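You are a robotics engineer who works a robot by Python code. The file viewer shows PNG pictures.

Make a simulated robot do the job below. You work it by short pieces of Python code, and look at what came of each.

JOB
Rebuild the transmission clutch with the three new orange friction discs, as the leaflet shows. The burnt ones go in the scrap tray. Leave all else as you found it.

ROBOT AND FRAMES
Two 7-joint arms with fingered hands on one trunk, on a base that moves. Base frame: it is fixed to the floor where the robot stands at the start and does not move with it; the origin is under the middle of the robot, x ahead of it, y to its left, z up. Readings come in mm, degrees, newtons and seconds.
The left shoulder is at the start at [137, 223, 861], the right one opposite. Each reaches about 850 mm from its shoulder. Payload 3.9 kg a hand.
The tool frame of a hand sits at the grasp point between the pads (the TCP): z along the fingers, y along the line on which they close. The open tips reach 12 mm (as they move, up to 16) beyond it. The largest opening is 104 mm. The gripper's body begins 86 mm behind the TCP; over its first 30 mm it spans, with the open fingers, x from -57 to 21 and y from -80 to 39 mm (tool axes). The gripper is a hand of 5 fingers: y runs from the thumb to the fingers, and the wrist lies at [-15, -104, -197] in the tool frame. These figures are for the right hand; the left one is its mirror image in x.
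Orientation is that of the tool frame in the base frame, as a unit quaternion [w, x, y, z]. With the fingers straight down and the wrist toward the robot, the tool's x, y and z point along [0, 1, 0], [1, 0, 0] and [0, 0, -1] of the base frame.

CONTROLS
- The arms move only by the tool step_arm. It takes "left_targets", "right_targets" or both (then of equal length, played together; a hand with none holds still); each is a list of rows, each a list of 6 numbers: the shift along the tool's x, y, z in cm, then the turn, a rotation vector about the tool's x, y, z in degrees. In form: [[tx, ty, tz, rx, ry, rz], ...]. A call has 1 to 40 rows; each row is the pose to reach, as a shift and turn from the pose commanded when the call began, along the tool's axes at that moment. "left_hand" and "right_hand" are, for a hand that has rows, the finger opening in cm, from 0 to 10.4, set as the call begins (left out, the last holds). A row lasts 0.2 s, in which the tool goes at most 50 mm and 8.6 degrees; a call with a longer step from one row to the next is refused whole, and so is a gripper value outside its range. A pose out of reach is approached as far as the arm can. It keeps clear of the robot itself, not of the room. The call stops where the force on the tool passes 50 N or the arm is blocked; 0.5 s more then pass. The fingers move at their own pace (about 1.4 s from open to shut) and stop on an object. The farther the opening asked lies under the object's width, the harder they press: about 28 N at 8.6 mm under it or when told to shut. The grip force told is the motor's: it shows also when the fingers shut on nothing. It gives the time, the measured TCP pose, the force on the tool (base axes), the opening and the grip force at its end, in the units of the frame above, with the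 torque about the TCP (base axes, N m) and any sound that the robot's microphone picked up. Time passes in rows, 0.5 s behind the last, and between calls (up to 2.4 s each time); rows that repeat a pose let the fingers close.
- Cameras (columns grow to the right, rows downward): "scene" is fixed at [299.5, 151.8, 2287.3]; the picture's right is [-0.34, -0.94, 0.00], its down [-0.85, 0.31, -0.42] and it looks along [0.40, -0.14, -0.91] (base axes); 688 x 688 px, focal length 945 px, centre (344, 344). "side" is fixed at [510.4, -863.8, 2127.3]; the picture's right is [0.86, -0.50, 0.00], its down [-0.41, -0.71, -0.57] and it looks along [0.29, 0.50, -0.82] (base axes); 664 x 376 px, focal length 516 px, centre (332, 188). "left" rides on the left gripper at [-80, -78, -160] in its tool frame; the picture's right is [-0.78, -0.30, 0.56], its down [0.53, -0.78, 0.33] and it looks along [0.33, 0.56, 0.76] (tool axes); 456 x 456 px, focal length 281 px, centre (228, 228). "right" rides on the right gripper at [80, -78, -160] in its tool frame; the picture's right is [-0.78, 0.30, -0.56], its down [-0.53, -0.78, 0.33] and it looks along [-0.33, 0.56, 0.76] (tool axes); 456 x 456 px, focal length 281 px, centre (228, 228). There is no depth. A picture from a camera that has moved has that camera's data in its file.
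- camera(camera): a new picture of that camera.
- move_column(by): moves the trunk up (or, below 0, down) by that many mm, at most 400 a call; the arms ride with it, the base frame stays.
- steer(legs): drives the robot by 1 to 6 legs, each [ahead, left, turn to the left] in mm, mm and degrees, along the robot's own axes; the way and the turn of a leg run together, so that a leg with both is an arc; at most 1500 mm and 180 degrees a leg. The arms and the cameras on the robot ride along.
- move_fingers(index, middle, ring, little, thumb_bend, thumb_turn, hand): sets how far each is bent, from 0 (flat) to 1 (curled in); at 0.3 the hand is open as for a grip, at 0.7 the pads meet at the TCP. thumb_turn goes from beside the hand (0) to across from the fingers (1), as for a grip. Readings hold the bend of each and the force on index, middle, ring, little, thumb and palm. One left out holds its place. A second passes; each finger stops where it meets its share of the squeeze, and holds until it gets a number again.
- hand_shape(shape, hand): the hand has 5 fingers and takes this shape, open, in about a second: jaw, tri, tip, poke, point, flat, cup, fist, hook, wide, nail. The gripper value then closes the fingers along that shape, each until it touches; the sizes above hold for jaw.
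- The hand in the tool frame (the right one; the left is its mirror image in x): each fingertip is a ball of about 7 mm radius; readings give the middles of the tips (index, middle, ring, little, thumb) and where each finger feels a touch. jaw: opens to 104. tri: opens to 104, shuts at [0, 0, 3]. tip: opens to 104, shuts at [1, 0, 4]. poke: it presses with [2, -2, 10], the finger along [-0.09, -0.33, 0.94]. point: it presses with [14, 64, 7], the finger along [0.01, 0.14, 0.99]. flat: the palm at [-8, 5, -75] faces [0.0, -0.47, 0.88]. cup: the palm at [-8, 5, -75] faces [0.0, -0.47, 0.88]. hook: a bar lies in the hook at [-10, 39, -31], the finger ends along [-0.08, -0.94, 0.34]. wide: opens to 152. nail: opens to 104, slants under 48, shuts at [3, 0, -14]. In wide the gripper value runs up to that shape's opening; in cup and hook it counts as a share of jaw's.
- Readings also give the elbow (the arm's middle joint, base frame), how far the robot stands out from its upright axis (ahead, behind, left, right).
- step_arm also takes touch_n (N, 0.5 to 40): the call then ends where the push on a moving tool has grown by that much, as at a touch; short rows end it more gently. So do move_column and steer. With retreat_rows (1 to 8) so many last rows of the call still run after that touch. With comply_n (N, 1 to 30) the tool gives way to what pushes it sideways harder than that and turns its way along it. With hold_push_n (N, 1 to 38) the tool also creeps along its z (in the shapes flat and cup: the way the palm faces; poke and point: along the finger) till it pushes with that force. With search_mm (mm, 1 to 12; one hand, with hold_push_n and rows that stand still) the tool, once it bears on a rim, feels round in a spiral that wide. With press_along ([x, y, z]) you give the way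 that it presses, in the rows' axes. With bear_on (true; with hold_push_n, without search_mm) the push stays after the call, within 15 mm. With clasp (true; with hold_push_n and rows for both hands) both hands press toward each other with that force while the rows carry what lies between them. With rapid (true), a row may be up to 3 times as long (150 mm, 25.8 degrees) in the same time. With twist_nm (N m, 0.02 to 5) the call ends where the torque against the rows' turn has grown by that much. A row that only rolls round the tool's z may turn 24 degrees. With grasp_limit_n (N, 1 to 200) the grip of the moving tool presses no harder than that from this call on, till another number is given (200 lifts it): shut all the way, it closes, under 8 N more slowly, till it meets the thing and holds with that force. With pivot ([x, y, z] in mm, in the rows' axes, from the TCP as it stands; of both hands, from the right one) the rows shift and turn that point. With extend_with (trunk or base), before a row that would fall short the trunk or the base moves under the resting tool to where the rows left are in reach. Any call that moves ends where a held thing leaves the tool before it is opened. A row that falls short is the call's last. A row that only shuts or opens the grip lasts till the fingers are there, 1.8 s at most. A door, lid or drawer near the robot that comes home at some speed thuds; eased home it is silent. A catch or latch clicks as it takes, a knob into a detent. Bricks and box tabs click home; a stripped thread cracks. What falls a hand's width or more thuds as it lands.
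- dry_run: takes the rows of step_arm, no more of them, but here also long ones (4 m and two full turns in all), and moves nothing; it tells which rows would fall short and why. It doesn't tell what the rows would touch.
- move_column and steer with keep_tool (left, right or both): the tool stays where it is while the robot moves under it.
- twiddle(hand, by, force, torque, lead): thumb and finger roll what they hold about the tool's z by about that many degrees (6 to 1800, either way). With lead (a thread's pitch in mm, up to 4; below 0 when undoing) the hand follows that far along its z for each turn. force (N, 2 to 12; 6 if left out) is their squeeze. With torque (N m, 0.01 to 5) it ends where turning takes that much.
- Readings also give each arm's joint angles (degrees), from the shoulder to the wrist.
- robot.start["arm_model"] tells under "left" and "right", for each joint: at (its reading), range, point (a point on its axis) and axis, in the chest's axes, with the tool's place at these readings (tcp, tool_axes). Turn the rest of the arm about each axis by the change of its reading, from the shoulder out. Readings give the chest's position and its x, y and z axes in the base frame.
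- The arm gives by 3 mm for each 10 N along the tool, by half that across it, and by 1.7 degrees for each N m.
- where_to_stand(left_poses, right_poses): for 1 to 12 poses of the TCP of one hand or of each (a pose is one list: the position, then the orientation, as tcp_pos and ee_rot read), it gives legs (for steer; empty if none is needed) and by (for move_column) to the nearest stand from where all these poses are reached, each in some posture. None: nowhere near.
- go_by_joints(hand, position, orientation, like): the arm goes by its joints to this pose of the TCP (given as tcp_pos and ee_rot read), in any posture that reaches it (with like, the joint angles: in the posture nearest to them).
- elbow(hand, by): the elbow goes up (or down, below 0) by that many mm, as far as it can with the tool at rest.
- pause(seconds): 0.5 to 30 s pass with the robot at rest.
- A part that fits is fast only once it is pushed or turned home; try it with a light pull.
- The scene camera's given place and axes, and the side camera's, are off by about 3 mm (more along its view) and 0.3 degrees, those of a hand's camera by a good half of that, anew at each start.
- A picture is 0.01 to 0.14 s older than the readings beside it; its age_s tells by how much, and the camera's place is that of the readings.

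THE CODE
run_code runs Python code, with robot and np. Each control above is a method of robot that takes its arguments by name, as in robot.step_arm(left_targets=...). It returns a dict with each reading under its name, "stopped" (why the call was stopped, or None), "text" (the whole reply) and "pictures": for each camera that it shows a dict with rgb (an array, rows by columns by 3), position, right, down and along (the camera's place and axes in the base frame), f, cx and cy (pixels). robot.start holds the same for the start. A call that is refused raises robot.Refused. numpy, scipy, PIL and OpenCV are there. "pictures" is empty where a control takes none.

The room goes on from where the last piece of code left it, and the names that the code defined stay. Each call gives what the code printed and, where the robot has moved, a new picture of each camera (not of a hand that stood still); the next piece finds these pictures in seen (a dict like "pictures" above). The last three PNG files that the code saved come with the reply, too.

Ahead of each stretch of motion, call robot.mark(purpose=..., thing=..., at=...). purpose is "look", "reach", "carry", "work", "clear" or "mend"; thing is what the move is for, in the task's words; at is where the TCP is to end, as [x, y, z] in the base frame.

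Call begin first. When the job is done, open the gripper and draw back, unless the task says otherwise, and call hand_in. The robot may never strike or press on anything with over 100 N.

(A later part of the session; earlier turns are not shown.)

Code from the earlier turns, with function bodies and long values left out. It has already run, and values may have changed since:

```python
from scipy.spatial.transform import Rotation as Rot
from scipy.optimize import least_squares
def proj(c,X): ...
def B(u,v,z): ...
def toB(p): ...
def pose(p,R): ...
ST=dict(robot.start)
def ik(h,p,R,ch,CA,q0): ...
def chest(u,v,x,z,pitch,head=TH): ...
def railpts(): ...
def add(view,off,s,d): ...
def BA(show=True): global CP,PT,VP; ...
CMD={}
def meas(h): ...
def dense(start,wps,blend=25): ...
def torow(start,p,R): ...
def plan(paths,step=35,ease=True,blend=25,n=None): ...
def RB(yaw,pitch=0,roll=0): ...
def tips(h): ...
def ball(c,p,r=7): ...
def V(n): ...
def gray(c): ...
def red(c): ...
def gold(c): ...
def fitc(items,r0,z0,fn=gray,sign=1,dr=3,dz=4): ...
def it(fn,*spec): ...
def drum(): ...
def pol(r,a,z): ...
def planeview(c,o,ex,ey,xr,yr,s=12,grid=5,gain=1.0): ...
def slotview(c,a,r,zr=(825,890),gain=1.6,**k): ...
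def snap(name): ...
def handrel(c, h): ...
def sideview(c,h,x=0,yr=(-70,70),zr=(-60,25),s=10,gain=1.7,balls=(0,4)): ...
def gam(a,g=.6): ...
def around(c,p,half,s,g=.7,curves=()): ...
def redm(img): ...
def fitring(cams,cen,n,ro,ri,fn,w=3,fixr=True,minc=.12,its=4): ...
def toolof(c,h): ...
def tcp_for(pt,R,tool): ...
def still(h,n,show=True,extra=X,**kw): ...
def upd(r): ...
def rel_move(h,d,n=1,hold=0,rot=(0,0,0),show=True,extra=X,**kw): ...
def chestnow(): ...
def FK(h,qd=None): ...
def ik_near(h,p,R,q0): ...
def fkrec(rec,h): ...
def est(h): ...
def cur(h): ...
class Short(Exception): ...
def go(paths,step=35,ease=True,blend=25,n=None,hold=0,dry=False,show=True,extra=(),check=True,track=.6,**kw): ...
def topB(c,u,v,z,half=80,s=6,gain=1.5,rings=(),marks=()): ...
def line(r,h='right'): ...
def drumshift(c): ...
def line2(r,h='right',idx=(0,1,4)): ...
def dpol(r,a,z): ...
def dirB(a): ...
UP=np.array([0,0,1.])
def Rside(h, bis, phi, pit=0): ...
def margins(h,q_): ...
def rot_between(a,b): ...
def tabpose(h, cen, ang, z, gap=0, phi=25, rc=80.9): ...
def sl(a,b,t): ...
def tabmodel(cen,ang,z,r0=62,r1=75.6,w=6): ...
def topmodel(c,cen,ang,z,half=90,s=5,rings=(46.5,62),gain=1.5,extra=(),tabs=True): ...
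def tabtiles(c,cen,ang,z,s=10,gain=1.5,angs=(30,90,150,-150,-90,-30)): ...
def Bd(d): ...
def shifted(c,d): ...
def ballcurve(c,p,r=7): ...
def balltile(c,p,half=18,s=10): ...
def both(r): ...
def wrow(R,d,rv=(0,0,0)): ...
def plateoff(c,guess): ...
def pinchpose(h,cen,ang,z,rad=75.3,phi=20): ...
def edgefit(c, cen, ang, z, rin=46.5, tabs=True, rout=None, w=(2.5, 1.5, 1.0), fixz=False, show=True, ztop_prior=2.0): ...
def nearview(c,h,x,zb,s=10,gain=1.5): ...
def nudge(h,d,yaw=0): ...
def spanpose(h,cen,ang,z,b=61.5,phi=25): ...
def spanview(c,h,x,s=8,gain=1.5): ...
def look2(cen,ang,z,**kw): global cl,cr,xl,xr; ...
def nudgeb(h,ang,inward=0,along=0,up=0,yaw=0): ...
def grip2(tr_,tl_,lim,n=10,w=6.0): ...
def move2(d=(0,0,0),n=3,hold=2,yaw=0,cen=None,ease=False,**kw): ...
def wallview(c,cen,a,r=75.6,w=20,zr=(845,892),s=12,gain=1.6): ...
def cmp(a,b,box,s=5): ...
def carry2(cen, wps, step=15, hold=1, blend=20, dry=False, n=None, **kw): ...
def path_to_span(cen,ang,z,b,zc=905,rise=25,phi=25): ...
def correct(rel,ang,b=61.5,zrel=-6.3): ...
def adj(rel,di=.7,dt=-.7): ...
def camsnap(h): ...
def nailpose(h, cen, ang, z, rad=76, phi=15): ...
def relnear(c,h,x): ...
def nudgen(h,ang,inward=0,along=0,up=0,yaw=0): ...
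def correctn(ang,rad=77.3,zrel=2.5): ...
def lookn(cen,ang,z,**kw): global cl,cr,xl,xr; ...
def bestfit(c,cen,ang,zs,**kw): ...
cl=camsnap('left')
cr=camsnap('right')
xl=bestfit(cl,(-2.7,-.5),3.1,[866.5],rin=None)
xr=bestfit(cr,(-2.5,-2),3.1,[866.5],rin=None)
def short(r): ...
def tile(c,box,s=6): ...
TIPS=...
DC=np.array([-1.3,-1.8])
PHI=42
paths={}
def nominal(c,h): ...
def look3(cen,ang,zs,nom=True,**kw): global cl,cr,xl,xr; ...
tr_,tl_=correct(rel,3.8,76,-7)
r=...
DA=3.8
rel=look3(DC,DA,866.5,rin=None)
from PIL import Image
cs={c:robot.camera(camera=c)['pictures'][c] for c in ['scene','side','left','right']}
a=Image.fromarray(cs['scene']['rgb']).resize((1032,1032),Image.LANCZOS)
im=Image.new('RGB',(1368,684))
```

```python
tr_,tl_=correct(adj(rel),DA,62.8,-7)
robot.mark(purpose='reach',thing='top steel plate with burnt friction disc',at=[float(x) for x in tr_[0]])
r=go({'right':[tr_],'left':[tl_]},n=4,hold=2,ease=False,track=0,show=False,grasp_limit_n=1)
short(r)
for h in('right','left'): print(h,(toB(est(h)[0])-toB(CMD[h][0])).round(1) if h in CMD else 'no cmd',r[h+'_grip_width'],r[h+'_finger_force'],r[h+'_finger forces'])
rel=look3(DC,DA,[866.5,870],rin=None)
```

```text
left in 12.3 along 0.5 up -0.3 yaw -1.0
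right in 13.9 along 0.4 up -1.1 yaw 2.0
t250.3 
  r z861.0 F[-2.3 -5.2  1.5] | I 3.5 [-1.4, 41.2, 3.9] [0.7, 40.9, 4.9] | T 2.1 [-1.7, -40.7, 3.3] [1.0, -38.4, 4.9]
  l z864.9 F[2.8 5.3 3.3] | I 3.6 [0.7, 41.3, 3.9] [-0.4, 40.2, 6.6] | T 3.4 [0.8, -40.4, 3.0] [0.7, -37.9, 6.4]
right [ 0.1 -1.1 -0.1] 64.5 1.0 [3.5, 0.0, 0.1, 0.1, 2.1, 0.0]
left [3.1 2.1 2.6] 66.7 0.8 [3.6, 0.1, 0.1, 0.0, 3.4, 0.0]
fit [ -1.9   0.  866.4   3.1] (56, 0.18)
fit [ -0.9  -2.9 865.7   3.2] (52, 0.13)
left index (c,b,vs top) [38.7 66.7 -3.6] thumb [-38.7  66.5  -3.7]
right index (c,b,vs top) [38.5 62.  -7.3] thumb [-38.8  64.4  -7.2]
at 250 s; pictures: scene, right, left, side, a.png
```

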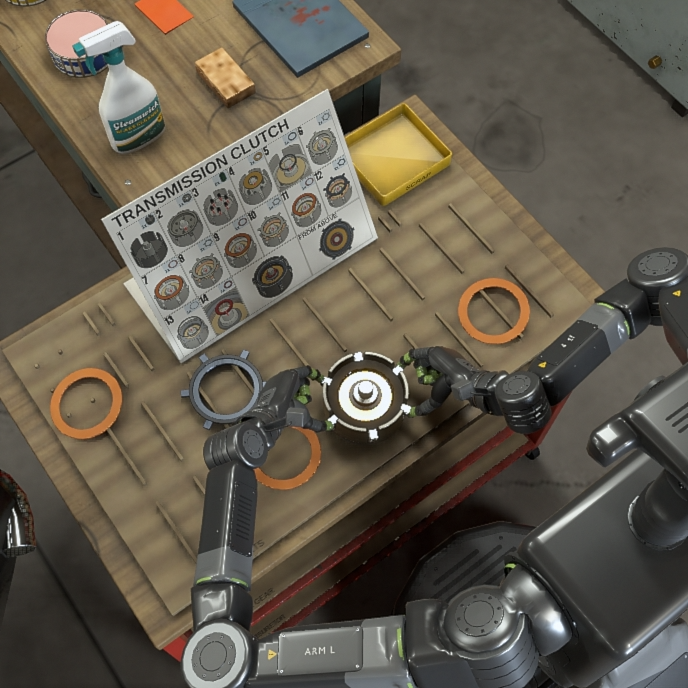

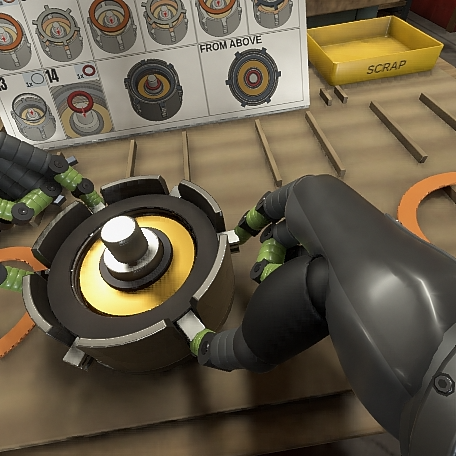

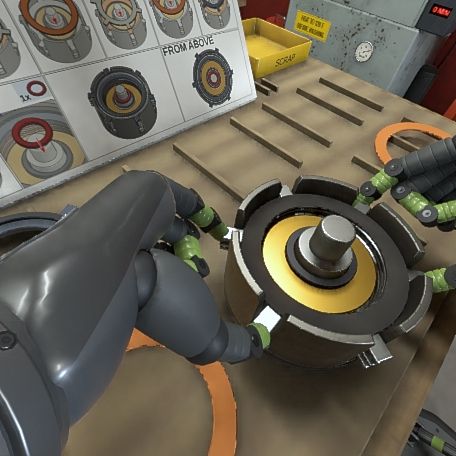

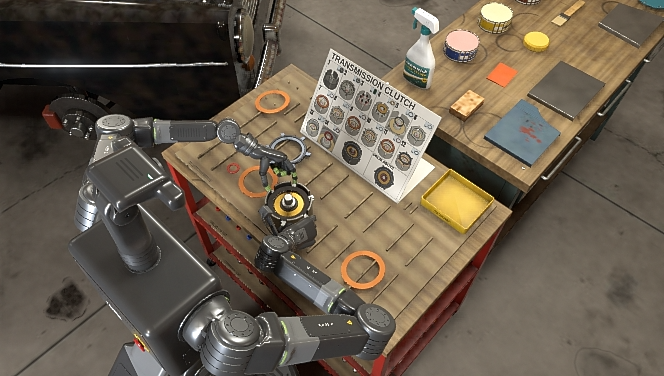

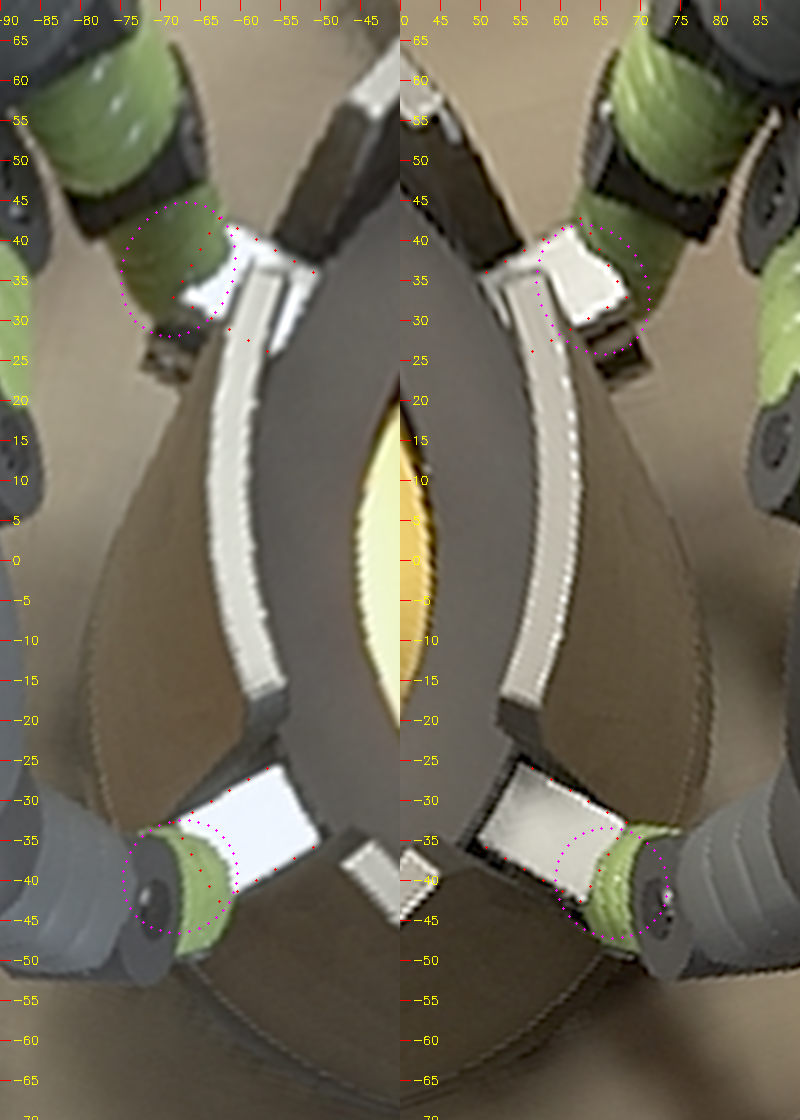

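```python
tr_=nudgeb('right',DA,0.5,0,3.0,0);tl_=nudgeb('left',DA,3.0,0,-2.0,0)
robot.mark(purpose='reach',thing='top steel plate with burnt friction disc',at=[float(x) for x in tr_[0]])
r=go({'right':[tr_],'left':[tl_]},n=2,hold=2,ease=False,track=0,show=False,grasp_limit_n=1)
short(r)
for h,t_ in(('right',tr_),('left',tl_)):
    CMD[h]=t_
    print(h,(toB(est(h)[0])-toB(CMD[h][0])).round(1) if h in CMD else 'no cmd',r[h+'_grip_width'],r[h+'_finger_force'],r[h+'_finger forces'])
rel=look3(DC,DA,[866.5,870],rin=None)
```

```text
t251.2 
  r z863.8 F[-2.4 -5.  -2. ] | I 4.2 [-2.4, 40.7, 3.2] [0.1, 40.1, 4.3] | T 2.2 [-1.7, -40.7, 3.3] [1.4, -38.8, 3.6]
  l z864.9 F[3.8 8.4 6.2] | I 5.4 [0.7, 41.3, 3.9] [1.1, 39.9, 5.2] | T 6.6 [0.8, -40.4, 3.0] [0.6, -39.1, 5.6]
right [ 1.4 -0.1 -0.6] 64.6 1.1 [4.2, 0.0, 0.1, 0.0, 2.2, 0.0]
left [5.1 5.2 4.5] 66.7 1.1 [5.4, 0.0, 0.0, 0.0, 6.6, 0.0]
fit [-2.500e+00 -8.000e-01  8.669e+02  3.100e+00] (58, 0.13)
fit [ -1.3  -3.4 865.2   3.7] (57, 0.22)
left index (c,b,vs top) [38.7 66.2 -3.9] thumb [-38.7  65.7  -3.9]
right index (c,b,vs top) [39.1 62.8 -5.6] thumb [-38.3  64.4  -5.5]
at 251 s; pictures: scene, side, a.png
```

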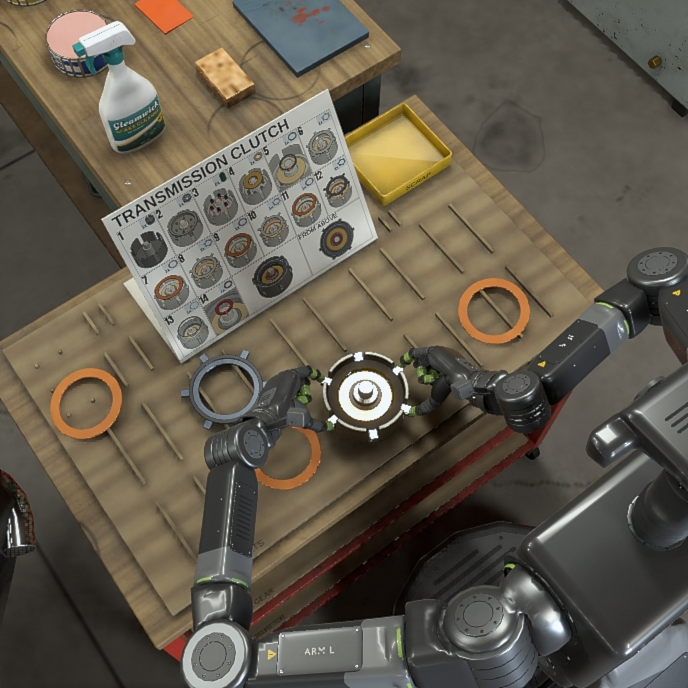

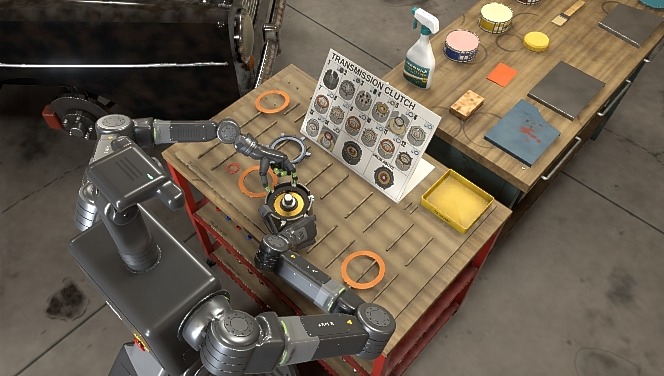

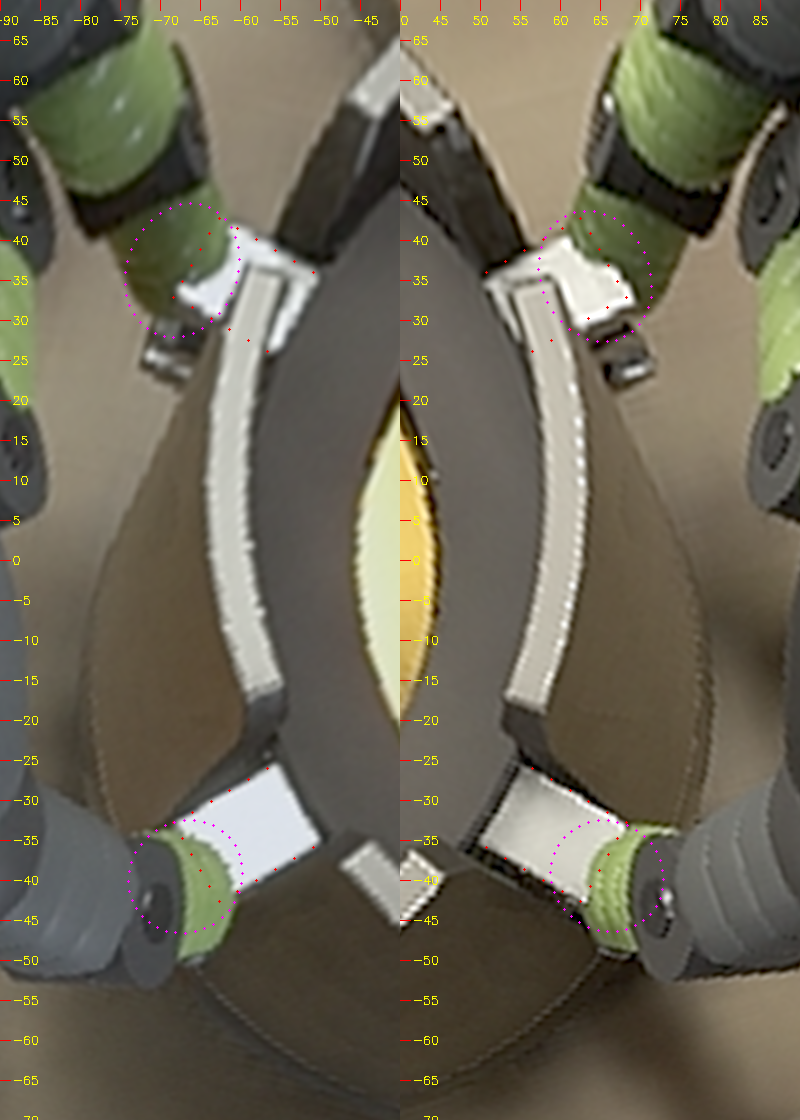

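```python
tr_=nudgeb('right',DA,0.8,0,10.0,0);tl_=nudgeb('left',DA,-1.8,0,14.8,0)
robot.mark(purpose='carry',thing='top steel plate with burnt friction disc',at=[float(x) for x in tr_[0]])
r=go({'right':[tr_],'left':[tl_]},n=3,hold=2,ease=False,track=0,show=False,grasp_limit_n=1)
short(r)
for h,t_ in(('right',tr_),('left',tl_)):
    if r['stopped'] is None: CMD[h]=t_
    print(h,(toB(est(h)[0])-toB(t_[0])).round(1),r[h+'_grip_width'],r[h+'_finger_force'],r[h+'_finger forces'])
rel=look3(DC,DA,[866.5,870,873,876,879],rin=None)
```

```text
t252.3 
  r z872.1 F[-1.2 -3.1 -2.2] | I 2.2 [-1.3, 39.9, 3.8] [1.6, 40.9, 0.3] | T 2.1 [-2.6, -39.5, 3.2] [0.9, -38.5, 1.3]
  l z875.9 F[ 3.3  5.  -1.1] | I 4.1 [1.5, 41.3, 4.0] [0.3, 40.8, 5.2] | T 2.1 [2.9, -39.6, 2.7] [0.1, -37.9, 5.0]
right [-0.4 -0.9 -2.2] 64.4 1.1 [2.2, 0.0, 0.0, 0.0, 2.1, 0.1]
left [ 2.9  2.4 -0.1] 67.0 1.4 [4.1, 0.1, 0.0, 0.0, 2.1, 0.0]
fit [-2.500e+00 -1.000e-01  8.792e+02  2.900e+00] (51, 0.21)
fit [ -3.2  -2.3 871.7   2.8] (51, 0.19)
left index (c,b,vs top) [38.9 65.5 -5.9] thumb [-38.5  64.9  -5.8]
right index (c,b,vs top) [39.1 60.  -2. ] thumb [-38.3  62.9  -1.7]
at 252 s; pictures: scene, right, left, side, a.png
```

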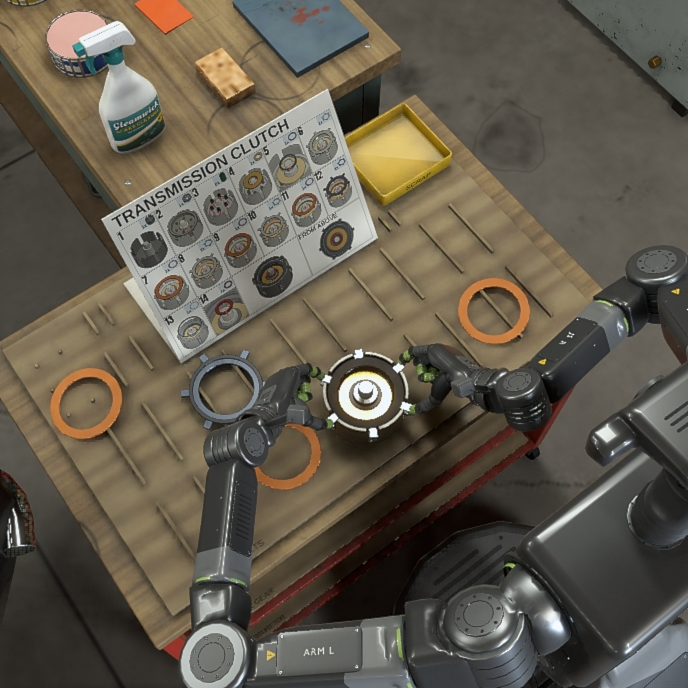

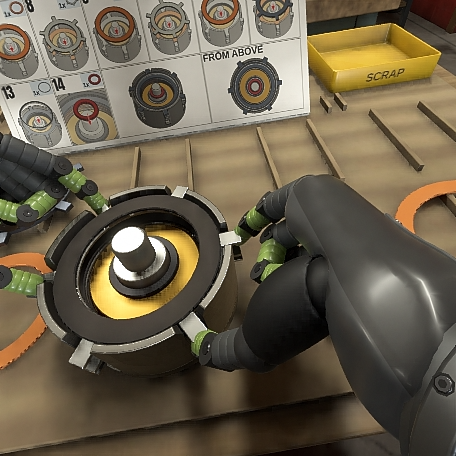

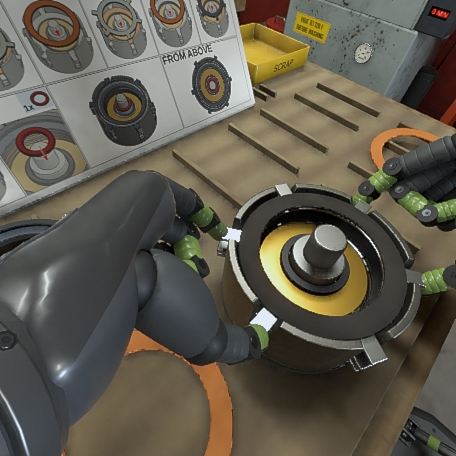

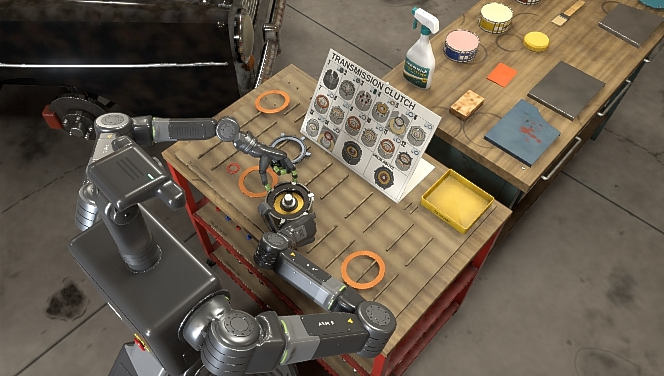

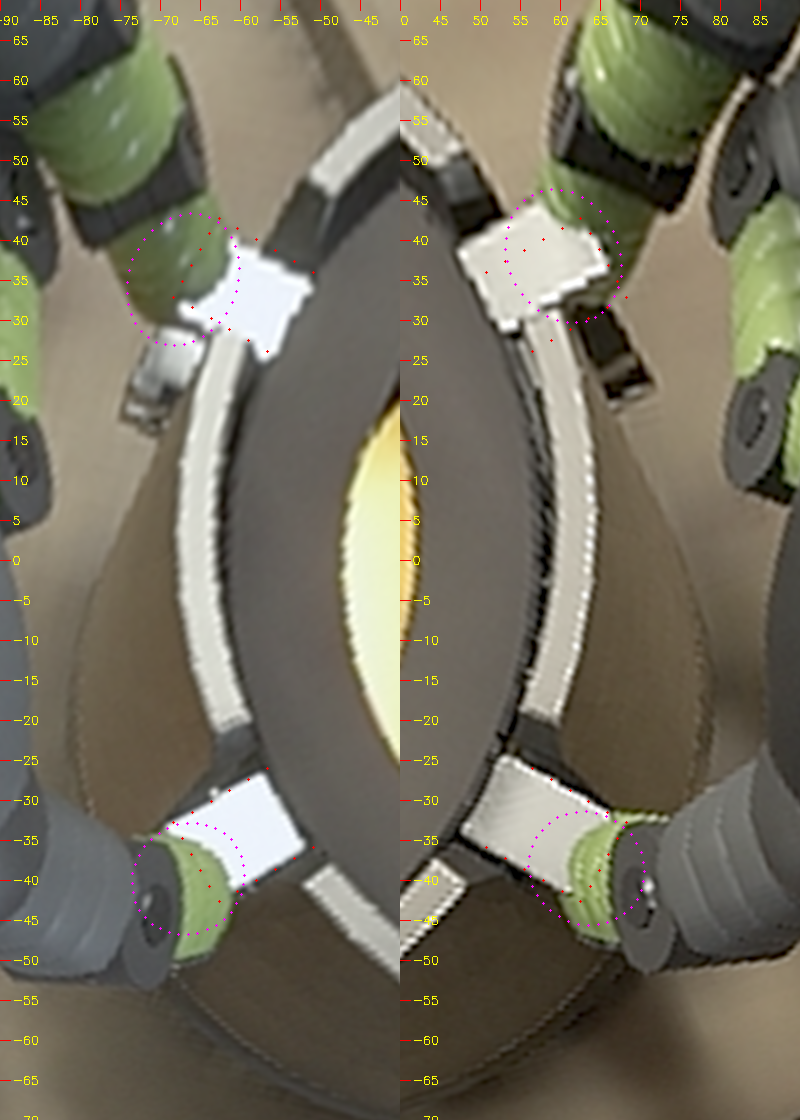

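```python
def zoom(c,box,s,g=.7):
    return np.array(Image.fromarray(gam(c['rgb'],g)).crop(box).resize(((box[2]-box[0])*s,(box[3]-box[1])*s),Image.LANCZOS))
cl=camsnap('left');cr=camsnap('right')
Image.fromarray(np.hstack([zoom(cl,(200,170,456,400),4),])).save('/tmp/z1.png')
Image.fromarray(np.hstack([zoom(cr,(0,170,280,400),4),])).save('/tmp/z2.png')
```

```text
at 252 s; pictures: z1.png, z2.png
```

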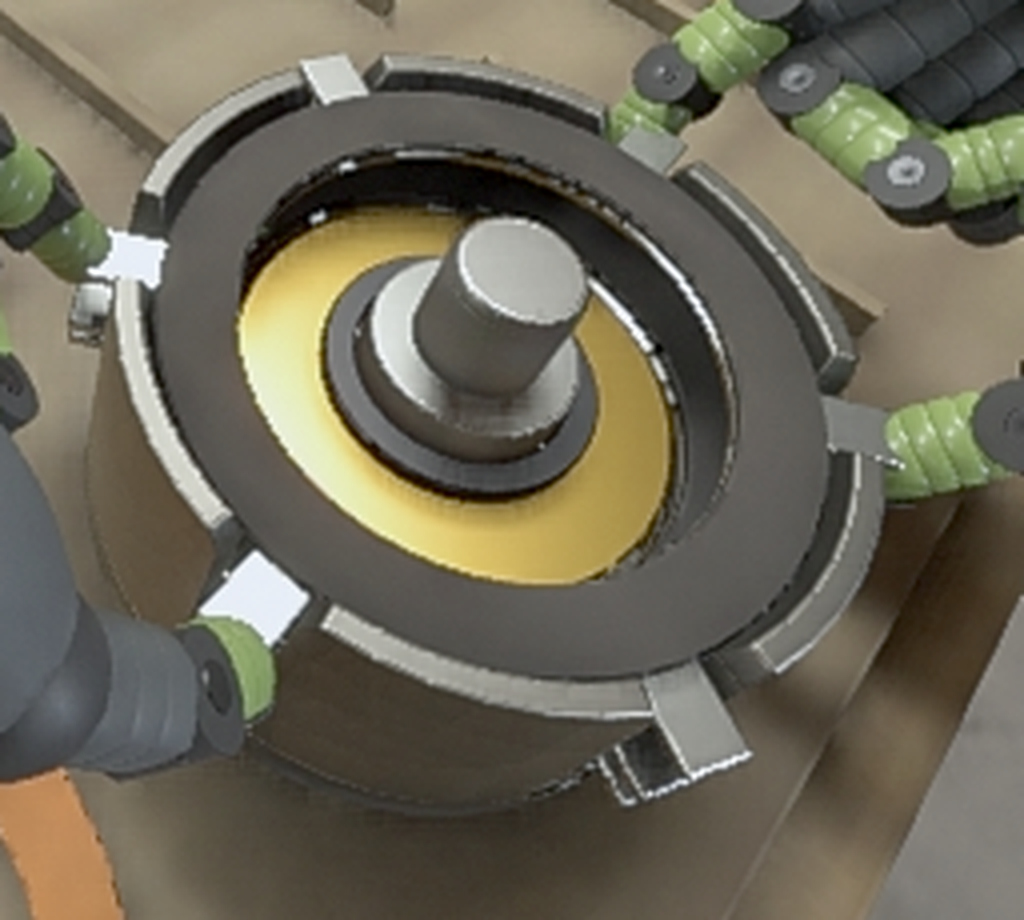

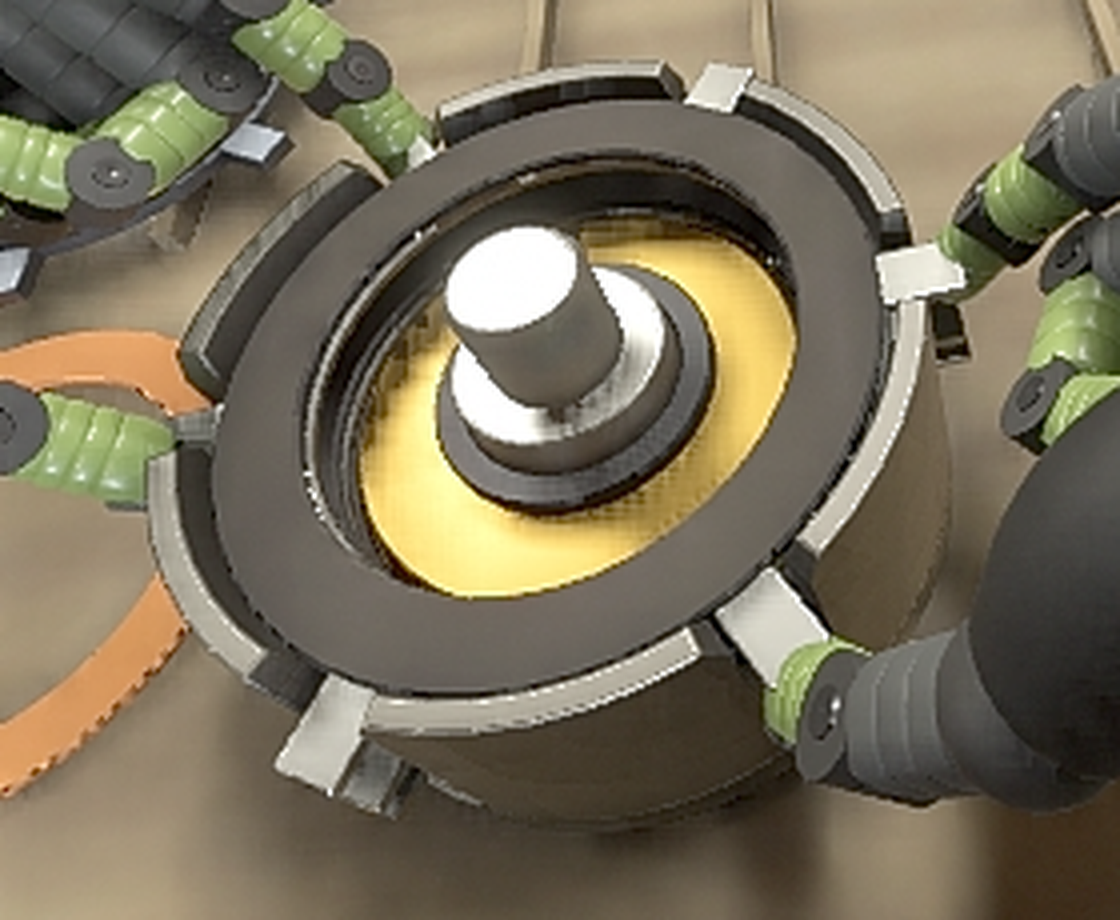

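```python
tr_=nudgeb('right',DA,2.0,0,16.0,0);tl_=nudgeb('left',DA,0,0,14,0)
robot.mark(purpose='carry',thing='top steel plate with burnt friction disc',at=[float(x) for x in tr_[0]])
r=go({'right':[tr_],'left':[tl_]},n=3,hold=2,ease=False,track=0,show=False,grasp_limit_n=1)
short(r)
for h,t_ in(('right',tr_),('left',tl_)):
    if r['stopped'] is None: CMD[h]=t_
    print(h,(toB(est(h)[0])-toB(t_[0])).round(1),r[h+'_grip_width'],r[h+'_finger_force'],r[h+'_finger forces'])
rel=look3(DC,DA,[887,890,893,896],rin=None)
```

```text
t253.5 stopped in row 4 (left hand): the held thing left the tool; the commanded pose is now the measured one
  r z883.6 F[-1.7 -0.9  0.4] | I 0.7 [-0.7, 37.8, 4.6] [3.8, 40.6, 11.8] | T 1.1 [-1.7, -39.7, 2.3] [3.0, -40.9, -5.8]
  l z883.7 F[ 1.6  0.7 -0.7] | I 3.2 [0.9, 41.2, 4.6] [-1.6, 42.8, 8.4] | T 0.1 [0.3, -38.5, 2.6] None
right [-1.1 -1.  -6.5] 63.1 0.0 [0.7, 0.0, 0.1, 0.0, 1.1, 0.1]
left [ 2.6  1.8 -5. ] 66.7 1.0 [3.2, 0.0, 0.0, 0.0, 0.1, 0.0]
fit [ -2.9   4.8 900.7   4.4] (27, 0.19)
fit [-7.000e-01 -1.900e+00  8.942e+02  2.700e+00] (28, 0.14)
left index (c,b,vs top) [ 43.3  59.8 -18.1] thumb [-34.1  60.9 -17.8]
right index (c,b,vs top) [ 37.9  61.5 -11.8] thumb [-39.4  64.8 -11.7]
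at 254 s; pictures: scene, right, left, side, a.png
```

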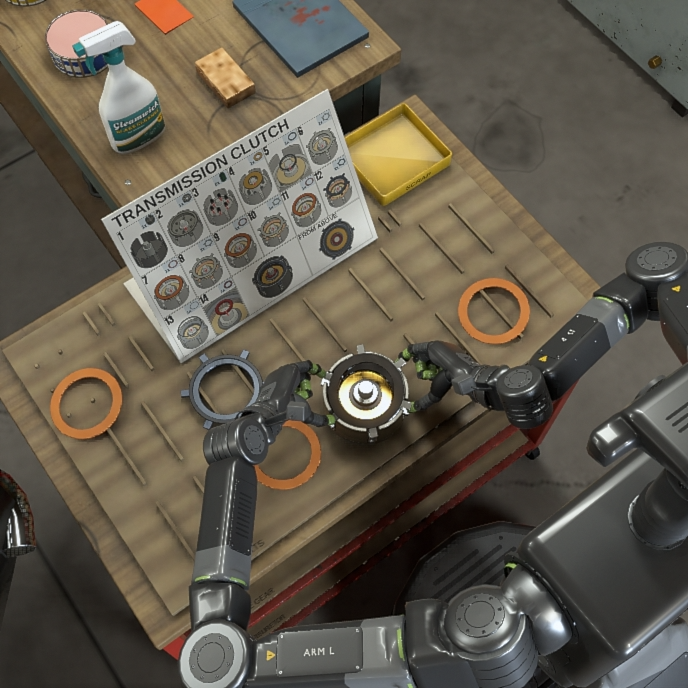

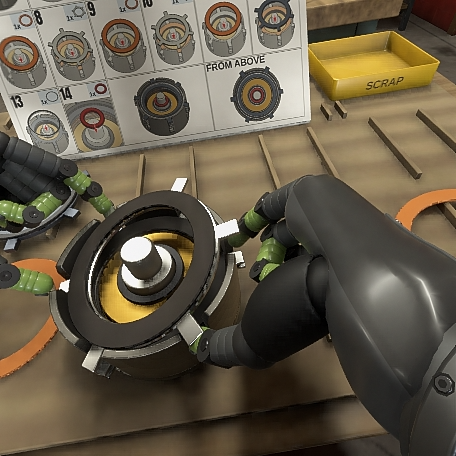

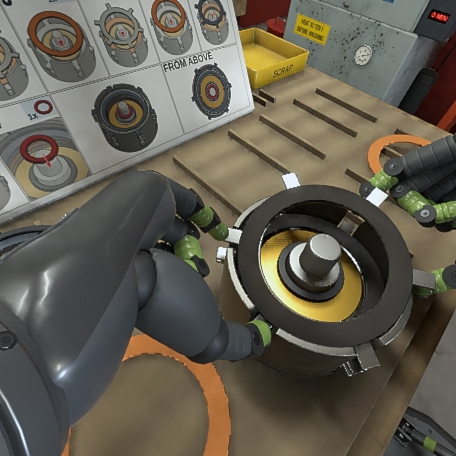

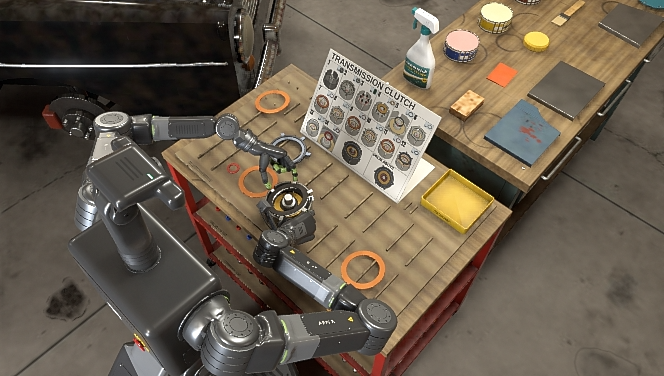

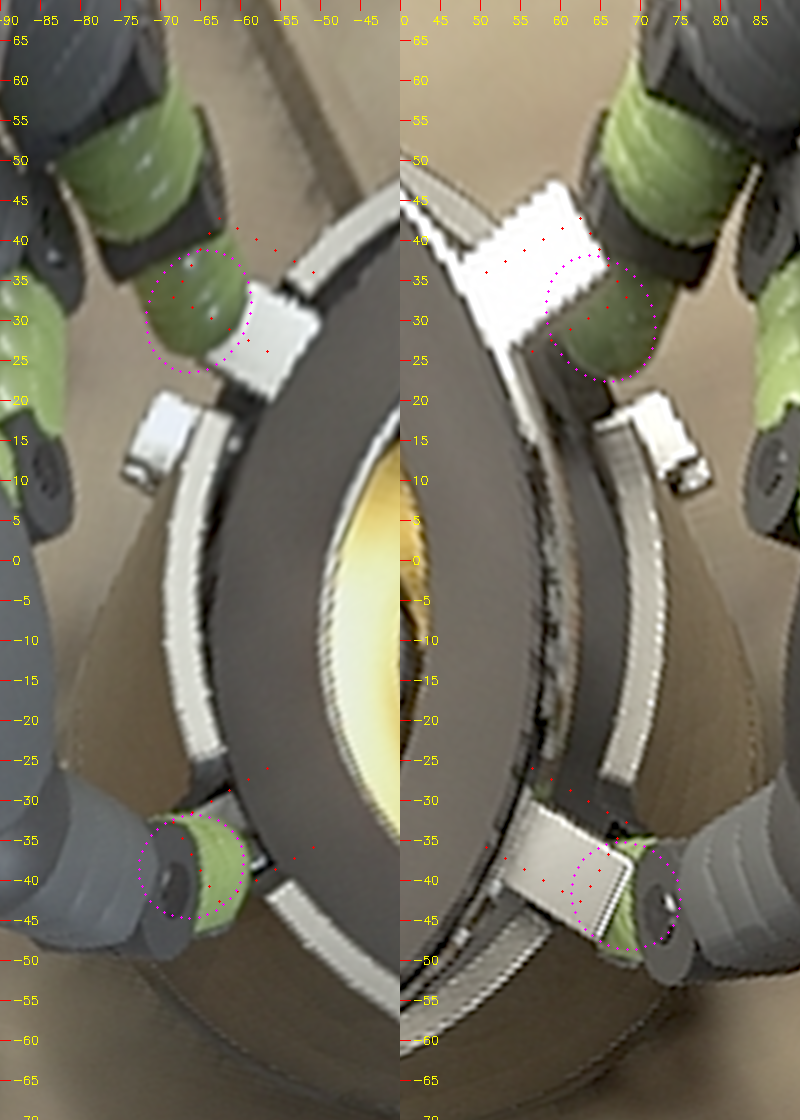

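```python
cl=camsnap('left');cr=camsnap('right')
Image.fromarray(np.hstack([zoom(cl,(180,150,456,400),4),])).save('/tmp/z1.png')
Image.fromarray(np.hstack([zoom(cr,(0,150,280,400),4),])).save('/tmp/z2.png')
sd=snap('side')
Image.fromarray(zoom(sd,(240,155,340,245),10)).save('/tmp/z3.png')
print(ST['text'])
```

```text
clock: 253.5
left_tcp_pos: [832.6, -15.4, 883.7]
left_ee_rot: [0.233, 0.717, 0.598, -0.27]
left_contact_force: [1.3, 1.1, -0.7]
left_moment: [-0.01, 0.06, 0.1]
left_grip_width: 66.7
left_finger_force: 1.0
left_shape: tip
left_bend: [0.43, 0.94, 0.96, 0.97, 0.45, 1.0]
left_finger forces: [3.2, 0.0, 0.0, 0.0, 0.1, 0.0]
left_fingertips: [[0.9, 41.2, 4.6], [9.7, -4.0, -49.7], [24.9, -6.3, -56.9], [35.9, -7.6, -63.4], [0.3, -38.5, 2.6]]
left_touch: [[-1.6, 42.8, 8.4], -, -, -, -]
left_joint angles: [62.4, 56.6, -72.5, 97.3, 110.3, -39.9, 6.7]
left_elbow: [470.4, 238.4, 1060.6]
right_tcp_pos: [810.5, -145.5, 883.6]
right_ee_rot: [-0.229, 0.705, 0.612, 0.275]
right_contact_force: [-1.4, -1.3, 0.4]
right_moment: [0.0, -0.05, 0.06]
right_grip_width: 63.1
right_finger_force: 0.0
right_shape: tip
right_bend: [0.46, 0.93, 0.95, 0.96, 0.44, 1.0]
right_finger forces: [0.7, 0.0, 0.1, 0.0, 1.1, 0.1]
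right_fingertips: [[-0.7, 37.8, 4.6], [-8.4, -3.1, -46.8], [-25.1, -7.5, -55.1], [-36.3, -8.0, -62.3], [-1.7, -39.7, 2.3]]
right_touch: [[3.8, 40.6, 11.8], -, -, -, [3.0, -40.9, -5.8]]
right_joint angles: [62.3, 29.4, -89.8, 128.6, 6.2, -86.2, 136.8]
right_elbow: [793.0, -551.6, 1003.0]
left joints allow a turn about the tool's z of: [110.0, -190.0]
right joints allow a turn about the tool's z of: [60.0, -360.0]
trunk travel left (down, up): [-272.0, 119.0]
robot x, y, heading: [421.2, -285.3, 16.8]
stands out: [545.0, 382.0, 561.0, 425.0]
chest position: [406.4, -286.5, 1157.2]
chest axes: [[0.9561, 0.288, -0.0538], [-0.2884, 0.9575, -0.001], [0.0512, 0.0165, 0.9986]]
stopped in row 4 (left hand): the held thing left the tool; the commanded pose is now the measured one
at 254 s; pictures: z1.png, z2.png, z3.png
```

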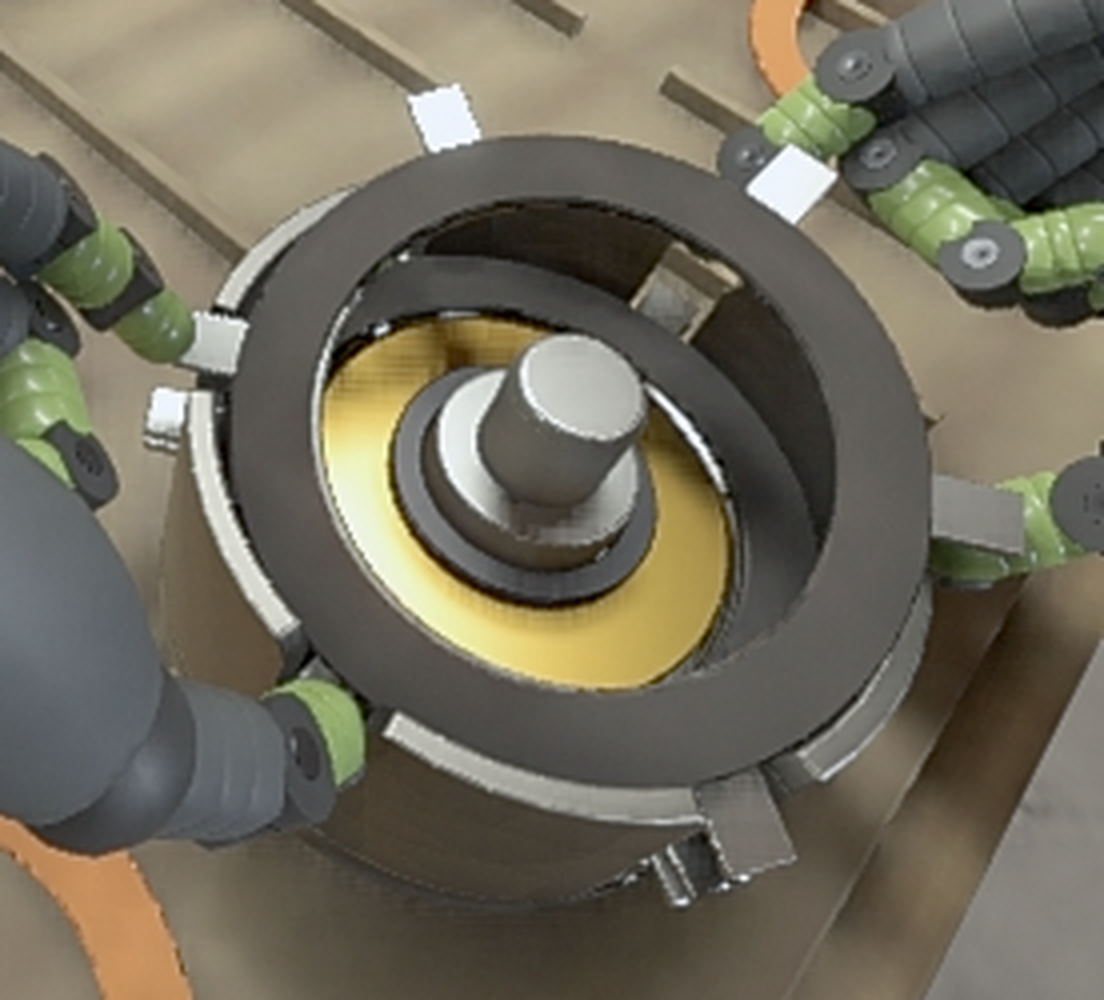

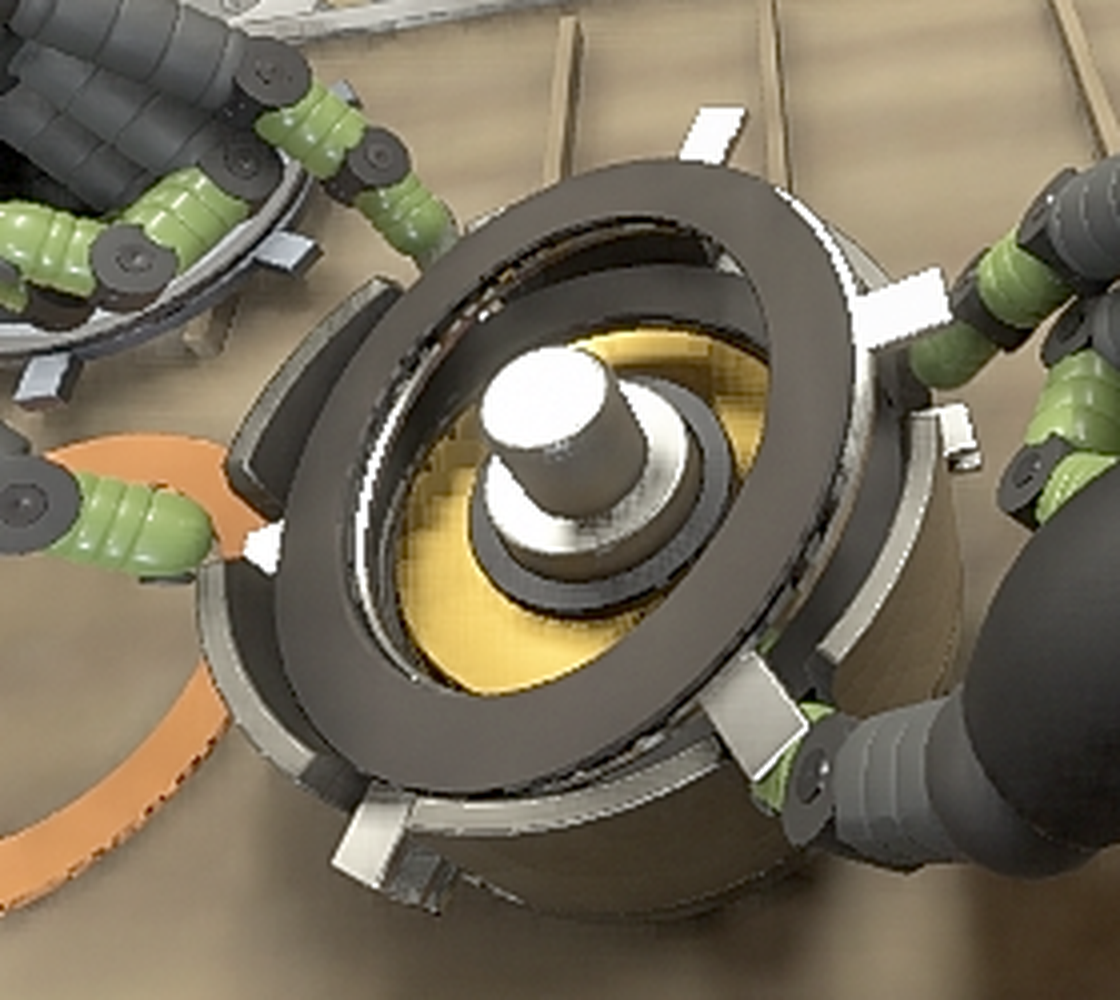

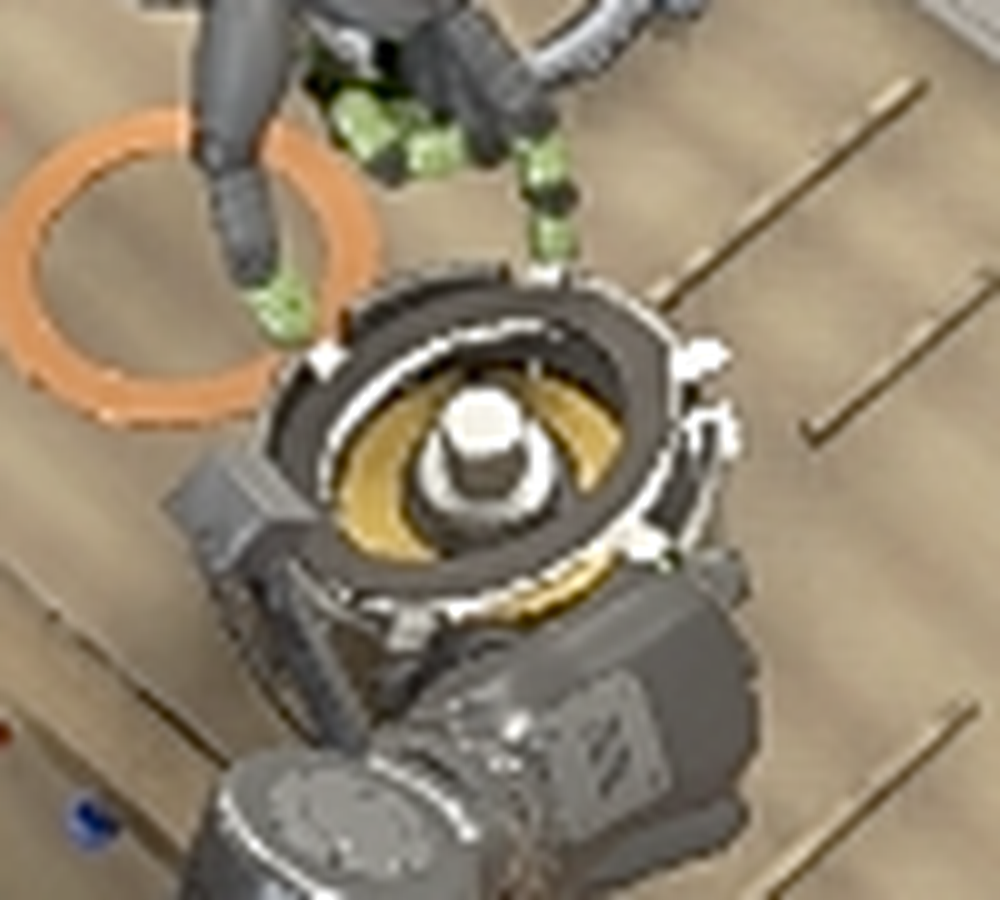

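```python
def platecorner(x,a,sg,R=75.6,w=5.7,z=0):
    # x: u,v,z,ang,tilt rotvec (board u, v)
    p=R*dirB(a+x[3])+sg*w*dirB(a+x[3]+90)+z*UP
    Q=Rot.from_rotvec(np.radians(x[4])*dirB(0)+np.radians(x[5])*dirB(90))
    return B(x[0],x[1],x[2])+Q.apply(p)
obsL=[(-30,1,408,95),(-30,-1,457,85),(-90,1,793,145),(-90,-1,836,178),(-150,1,1023,495),(-150,-1,1021,555),(150,1,795,858),(150,-1,727,883)]
obsR=[(-30,1,699,108),(-30,-1,747,107),(-90,1,940,268),(-90,-1,950,317),(-150,1,806,725),(-150,-1,755,778),(150,1,380,887),(150,-1,332,862)]
for c,obs,o in((cl,obsL,(180,150)),(cr,obsR,(0,150))):
    f=lambda x:np.concatenate([proj(c,platecorner(x,a,s))[0]-(np.array([u,v])/4+o) for a,s,u,v in obs])
    s=least_squares(f,[-2,-2,885,3,-10,0]);print(s.x.round(1),np.abs(s.fun).max().round(2))
    for a in range(-150,180,60): print('  ',a,toB((platecorner(s.x,a,1)+platecorner(s.x,a,-1))/2).round(1))
for h,c in(('left',cl),('right',cr)): print(h,[toB(c['tips'][i]).round(1) for i in(0,4)], toB(est(h)[0]).round(1))
```

```text
[-4.100e+00  2.000e-01  8.892e+02  5.000e-01 -1.670e+01 -4.000e+00] 1.19
   -150 [-69.5 -37.1 895.8]
   -90 [ -4.2 -72.2 911. ]
   -30 [ 61.1 -34.8 904.4]
   30 [ 61.3  37.6 882.7]
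   90 [ -4.   72.6 867.5]
   150 [-69.4  35.2 874. ]
[ -3.9  -3.4 887.6   1.  -17.4  -4.1] 0.98
   -150 [-69.  -41.2 894.7]
   -90 [ -3.4 -75.5 910.3]
   -30 [ 61.7 -37.7 903.2]
   30 [ 61.2  34.4 880.6]
   90 [ -4.4  68.7 865. ]
   150 [-69.4  30.9 872.1]
left [array([ 64.2,  38.9, 881.6]), array([ -6.7,  75.3, 882.6])] [ 26.9  59.7 884.1]
right [array([  4. , -73.4, 881.7]), array([-67.4, -43. , 881.7])] [-31.9 -58.1 883.8]
at 254 s; pictures: none, as the robot has not moved
```

```python
DC=np.array([-2.3,-2.0]);DA=3.2
for h in('right','left'): CMD[h]=est(h)
sp=lambda h,z,b:spanpose(h,DC,DA,z,b,42)
paths={'right':[sp('right',878,67),sp('right',868,69),sp('right',865,79)],'left':[sp('left',882,76),sp('left',872,79),sp('left',865,79)]}
robot.mark(purpose='mend',thing='top steel plate with burnt friction disc',at=[float(x) for x in paths['right'][-1][0]])
r=go(paths,n=8,hold=0,ease=False,blend=4,track=0,show=False,grasp_limit_n=1)
short(r)
for h in('right','left'): print(h,toB(est(h)[0]).round(1),toB(paths[h][-1][0]).round(1),r[h+'_grip_width'])
```

```text
t255.8 
  r z868.2 F[0.2 0.3 0.9] | I 0.1 [-0.7, 37.8, 4.6] None | T 0.0 [-0.9, -40.1, 3.4] None
  l z870.0 F[ 0.6 -0.9  0.5] | I 0.0 [0.1, 37.9, 3.9] None | T 0.0 [-0.3, -40.2, 2.9] None
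right [-38.6 -75.9 867.9] [-39.  -75.5 867.7] 65.6
left [ 33.8  72.  869.1] [ 34.4  71.6 867.6] 65.3
at 256 s; pictures: scene, right, left, side
```

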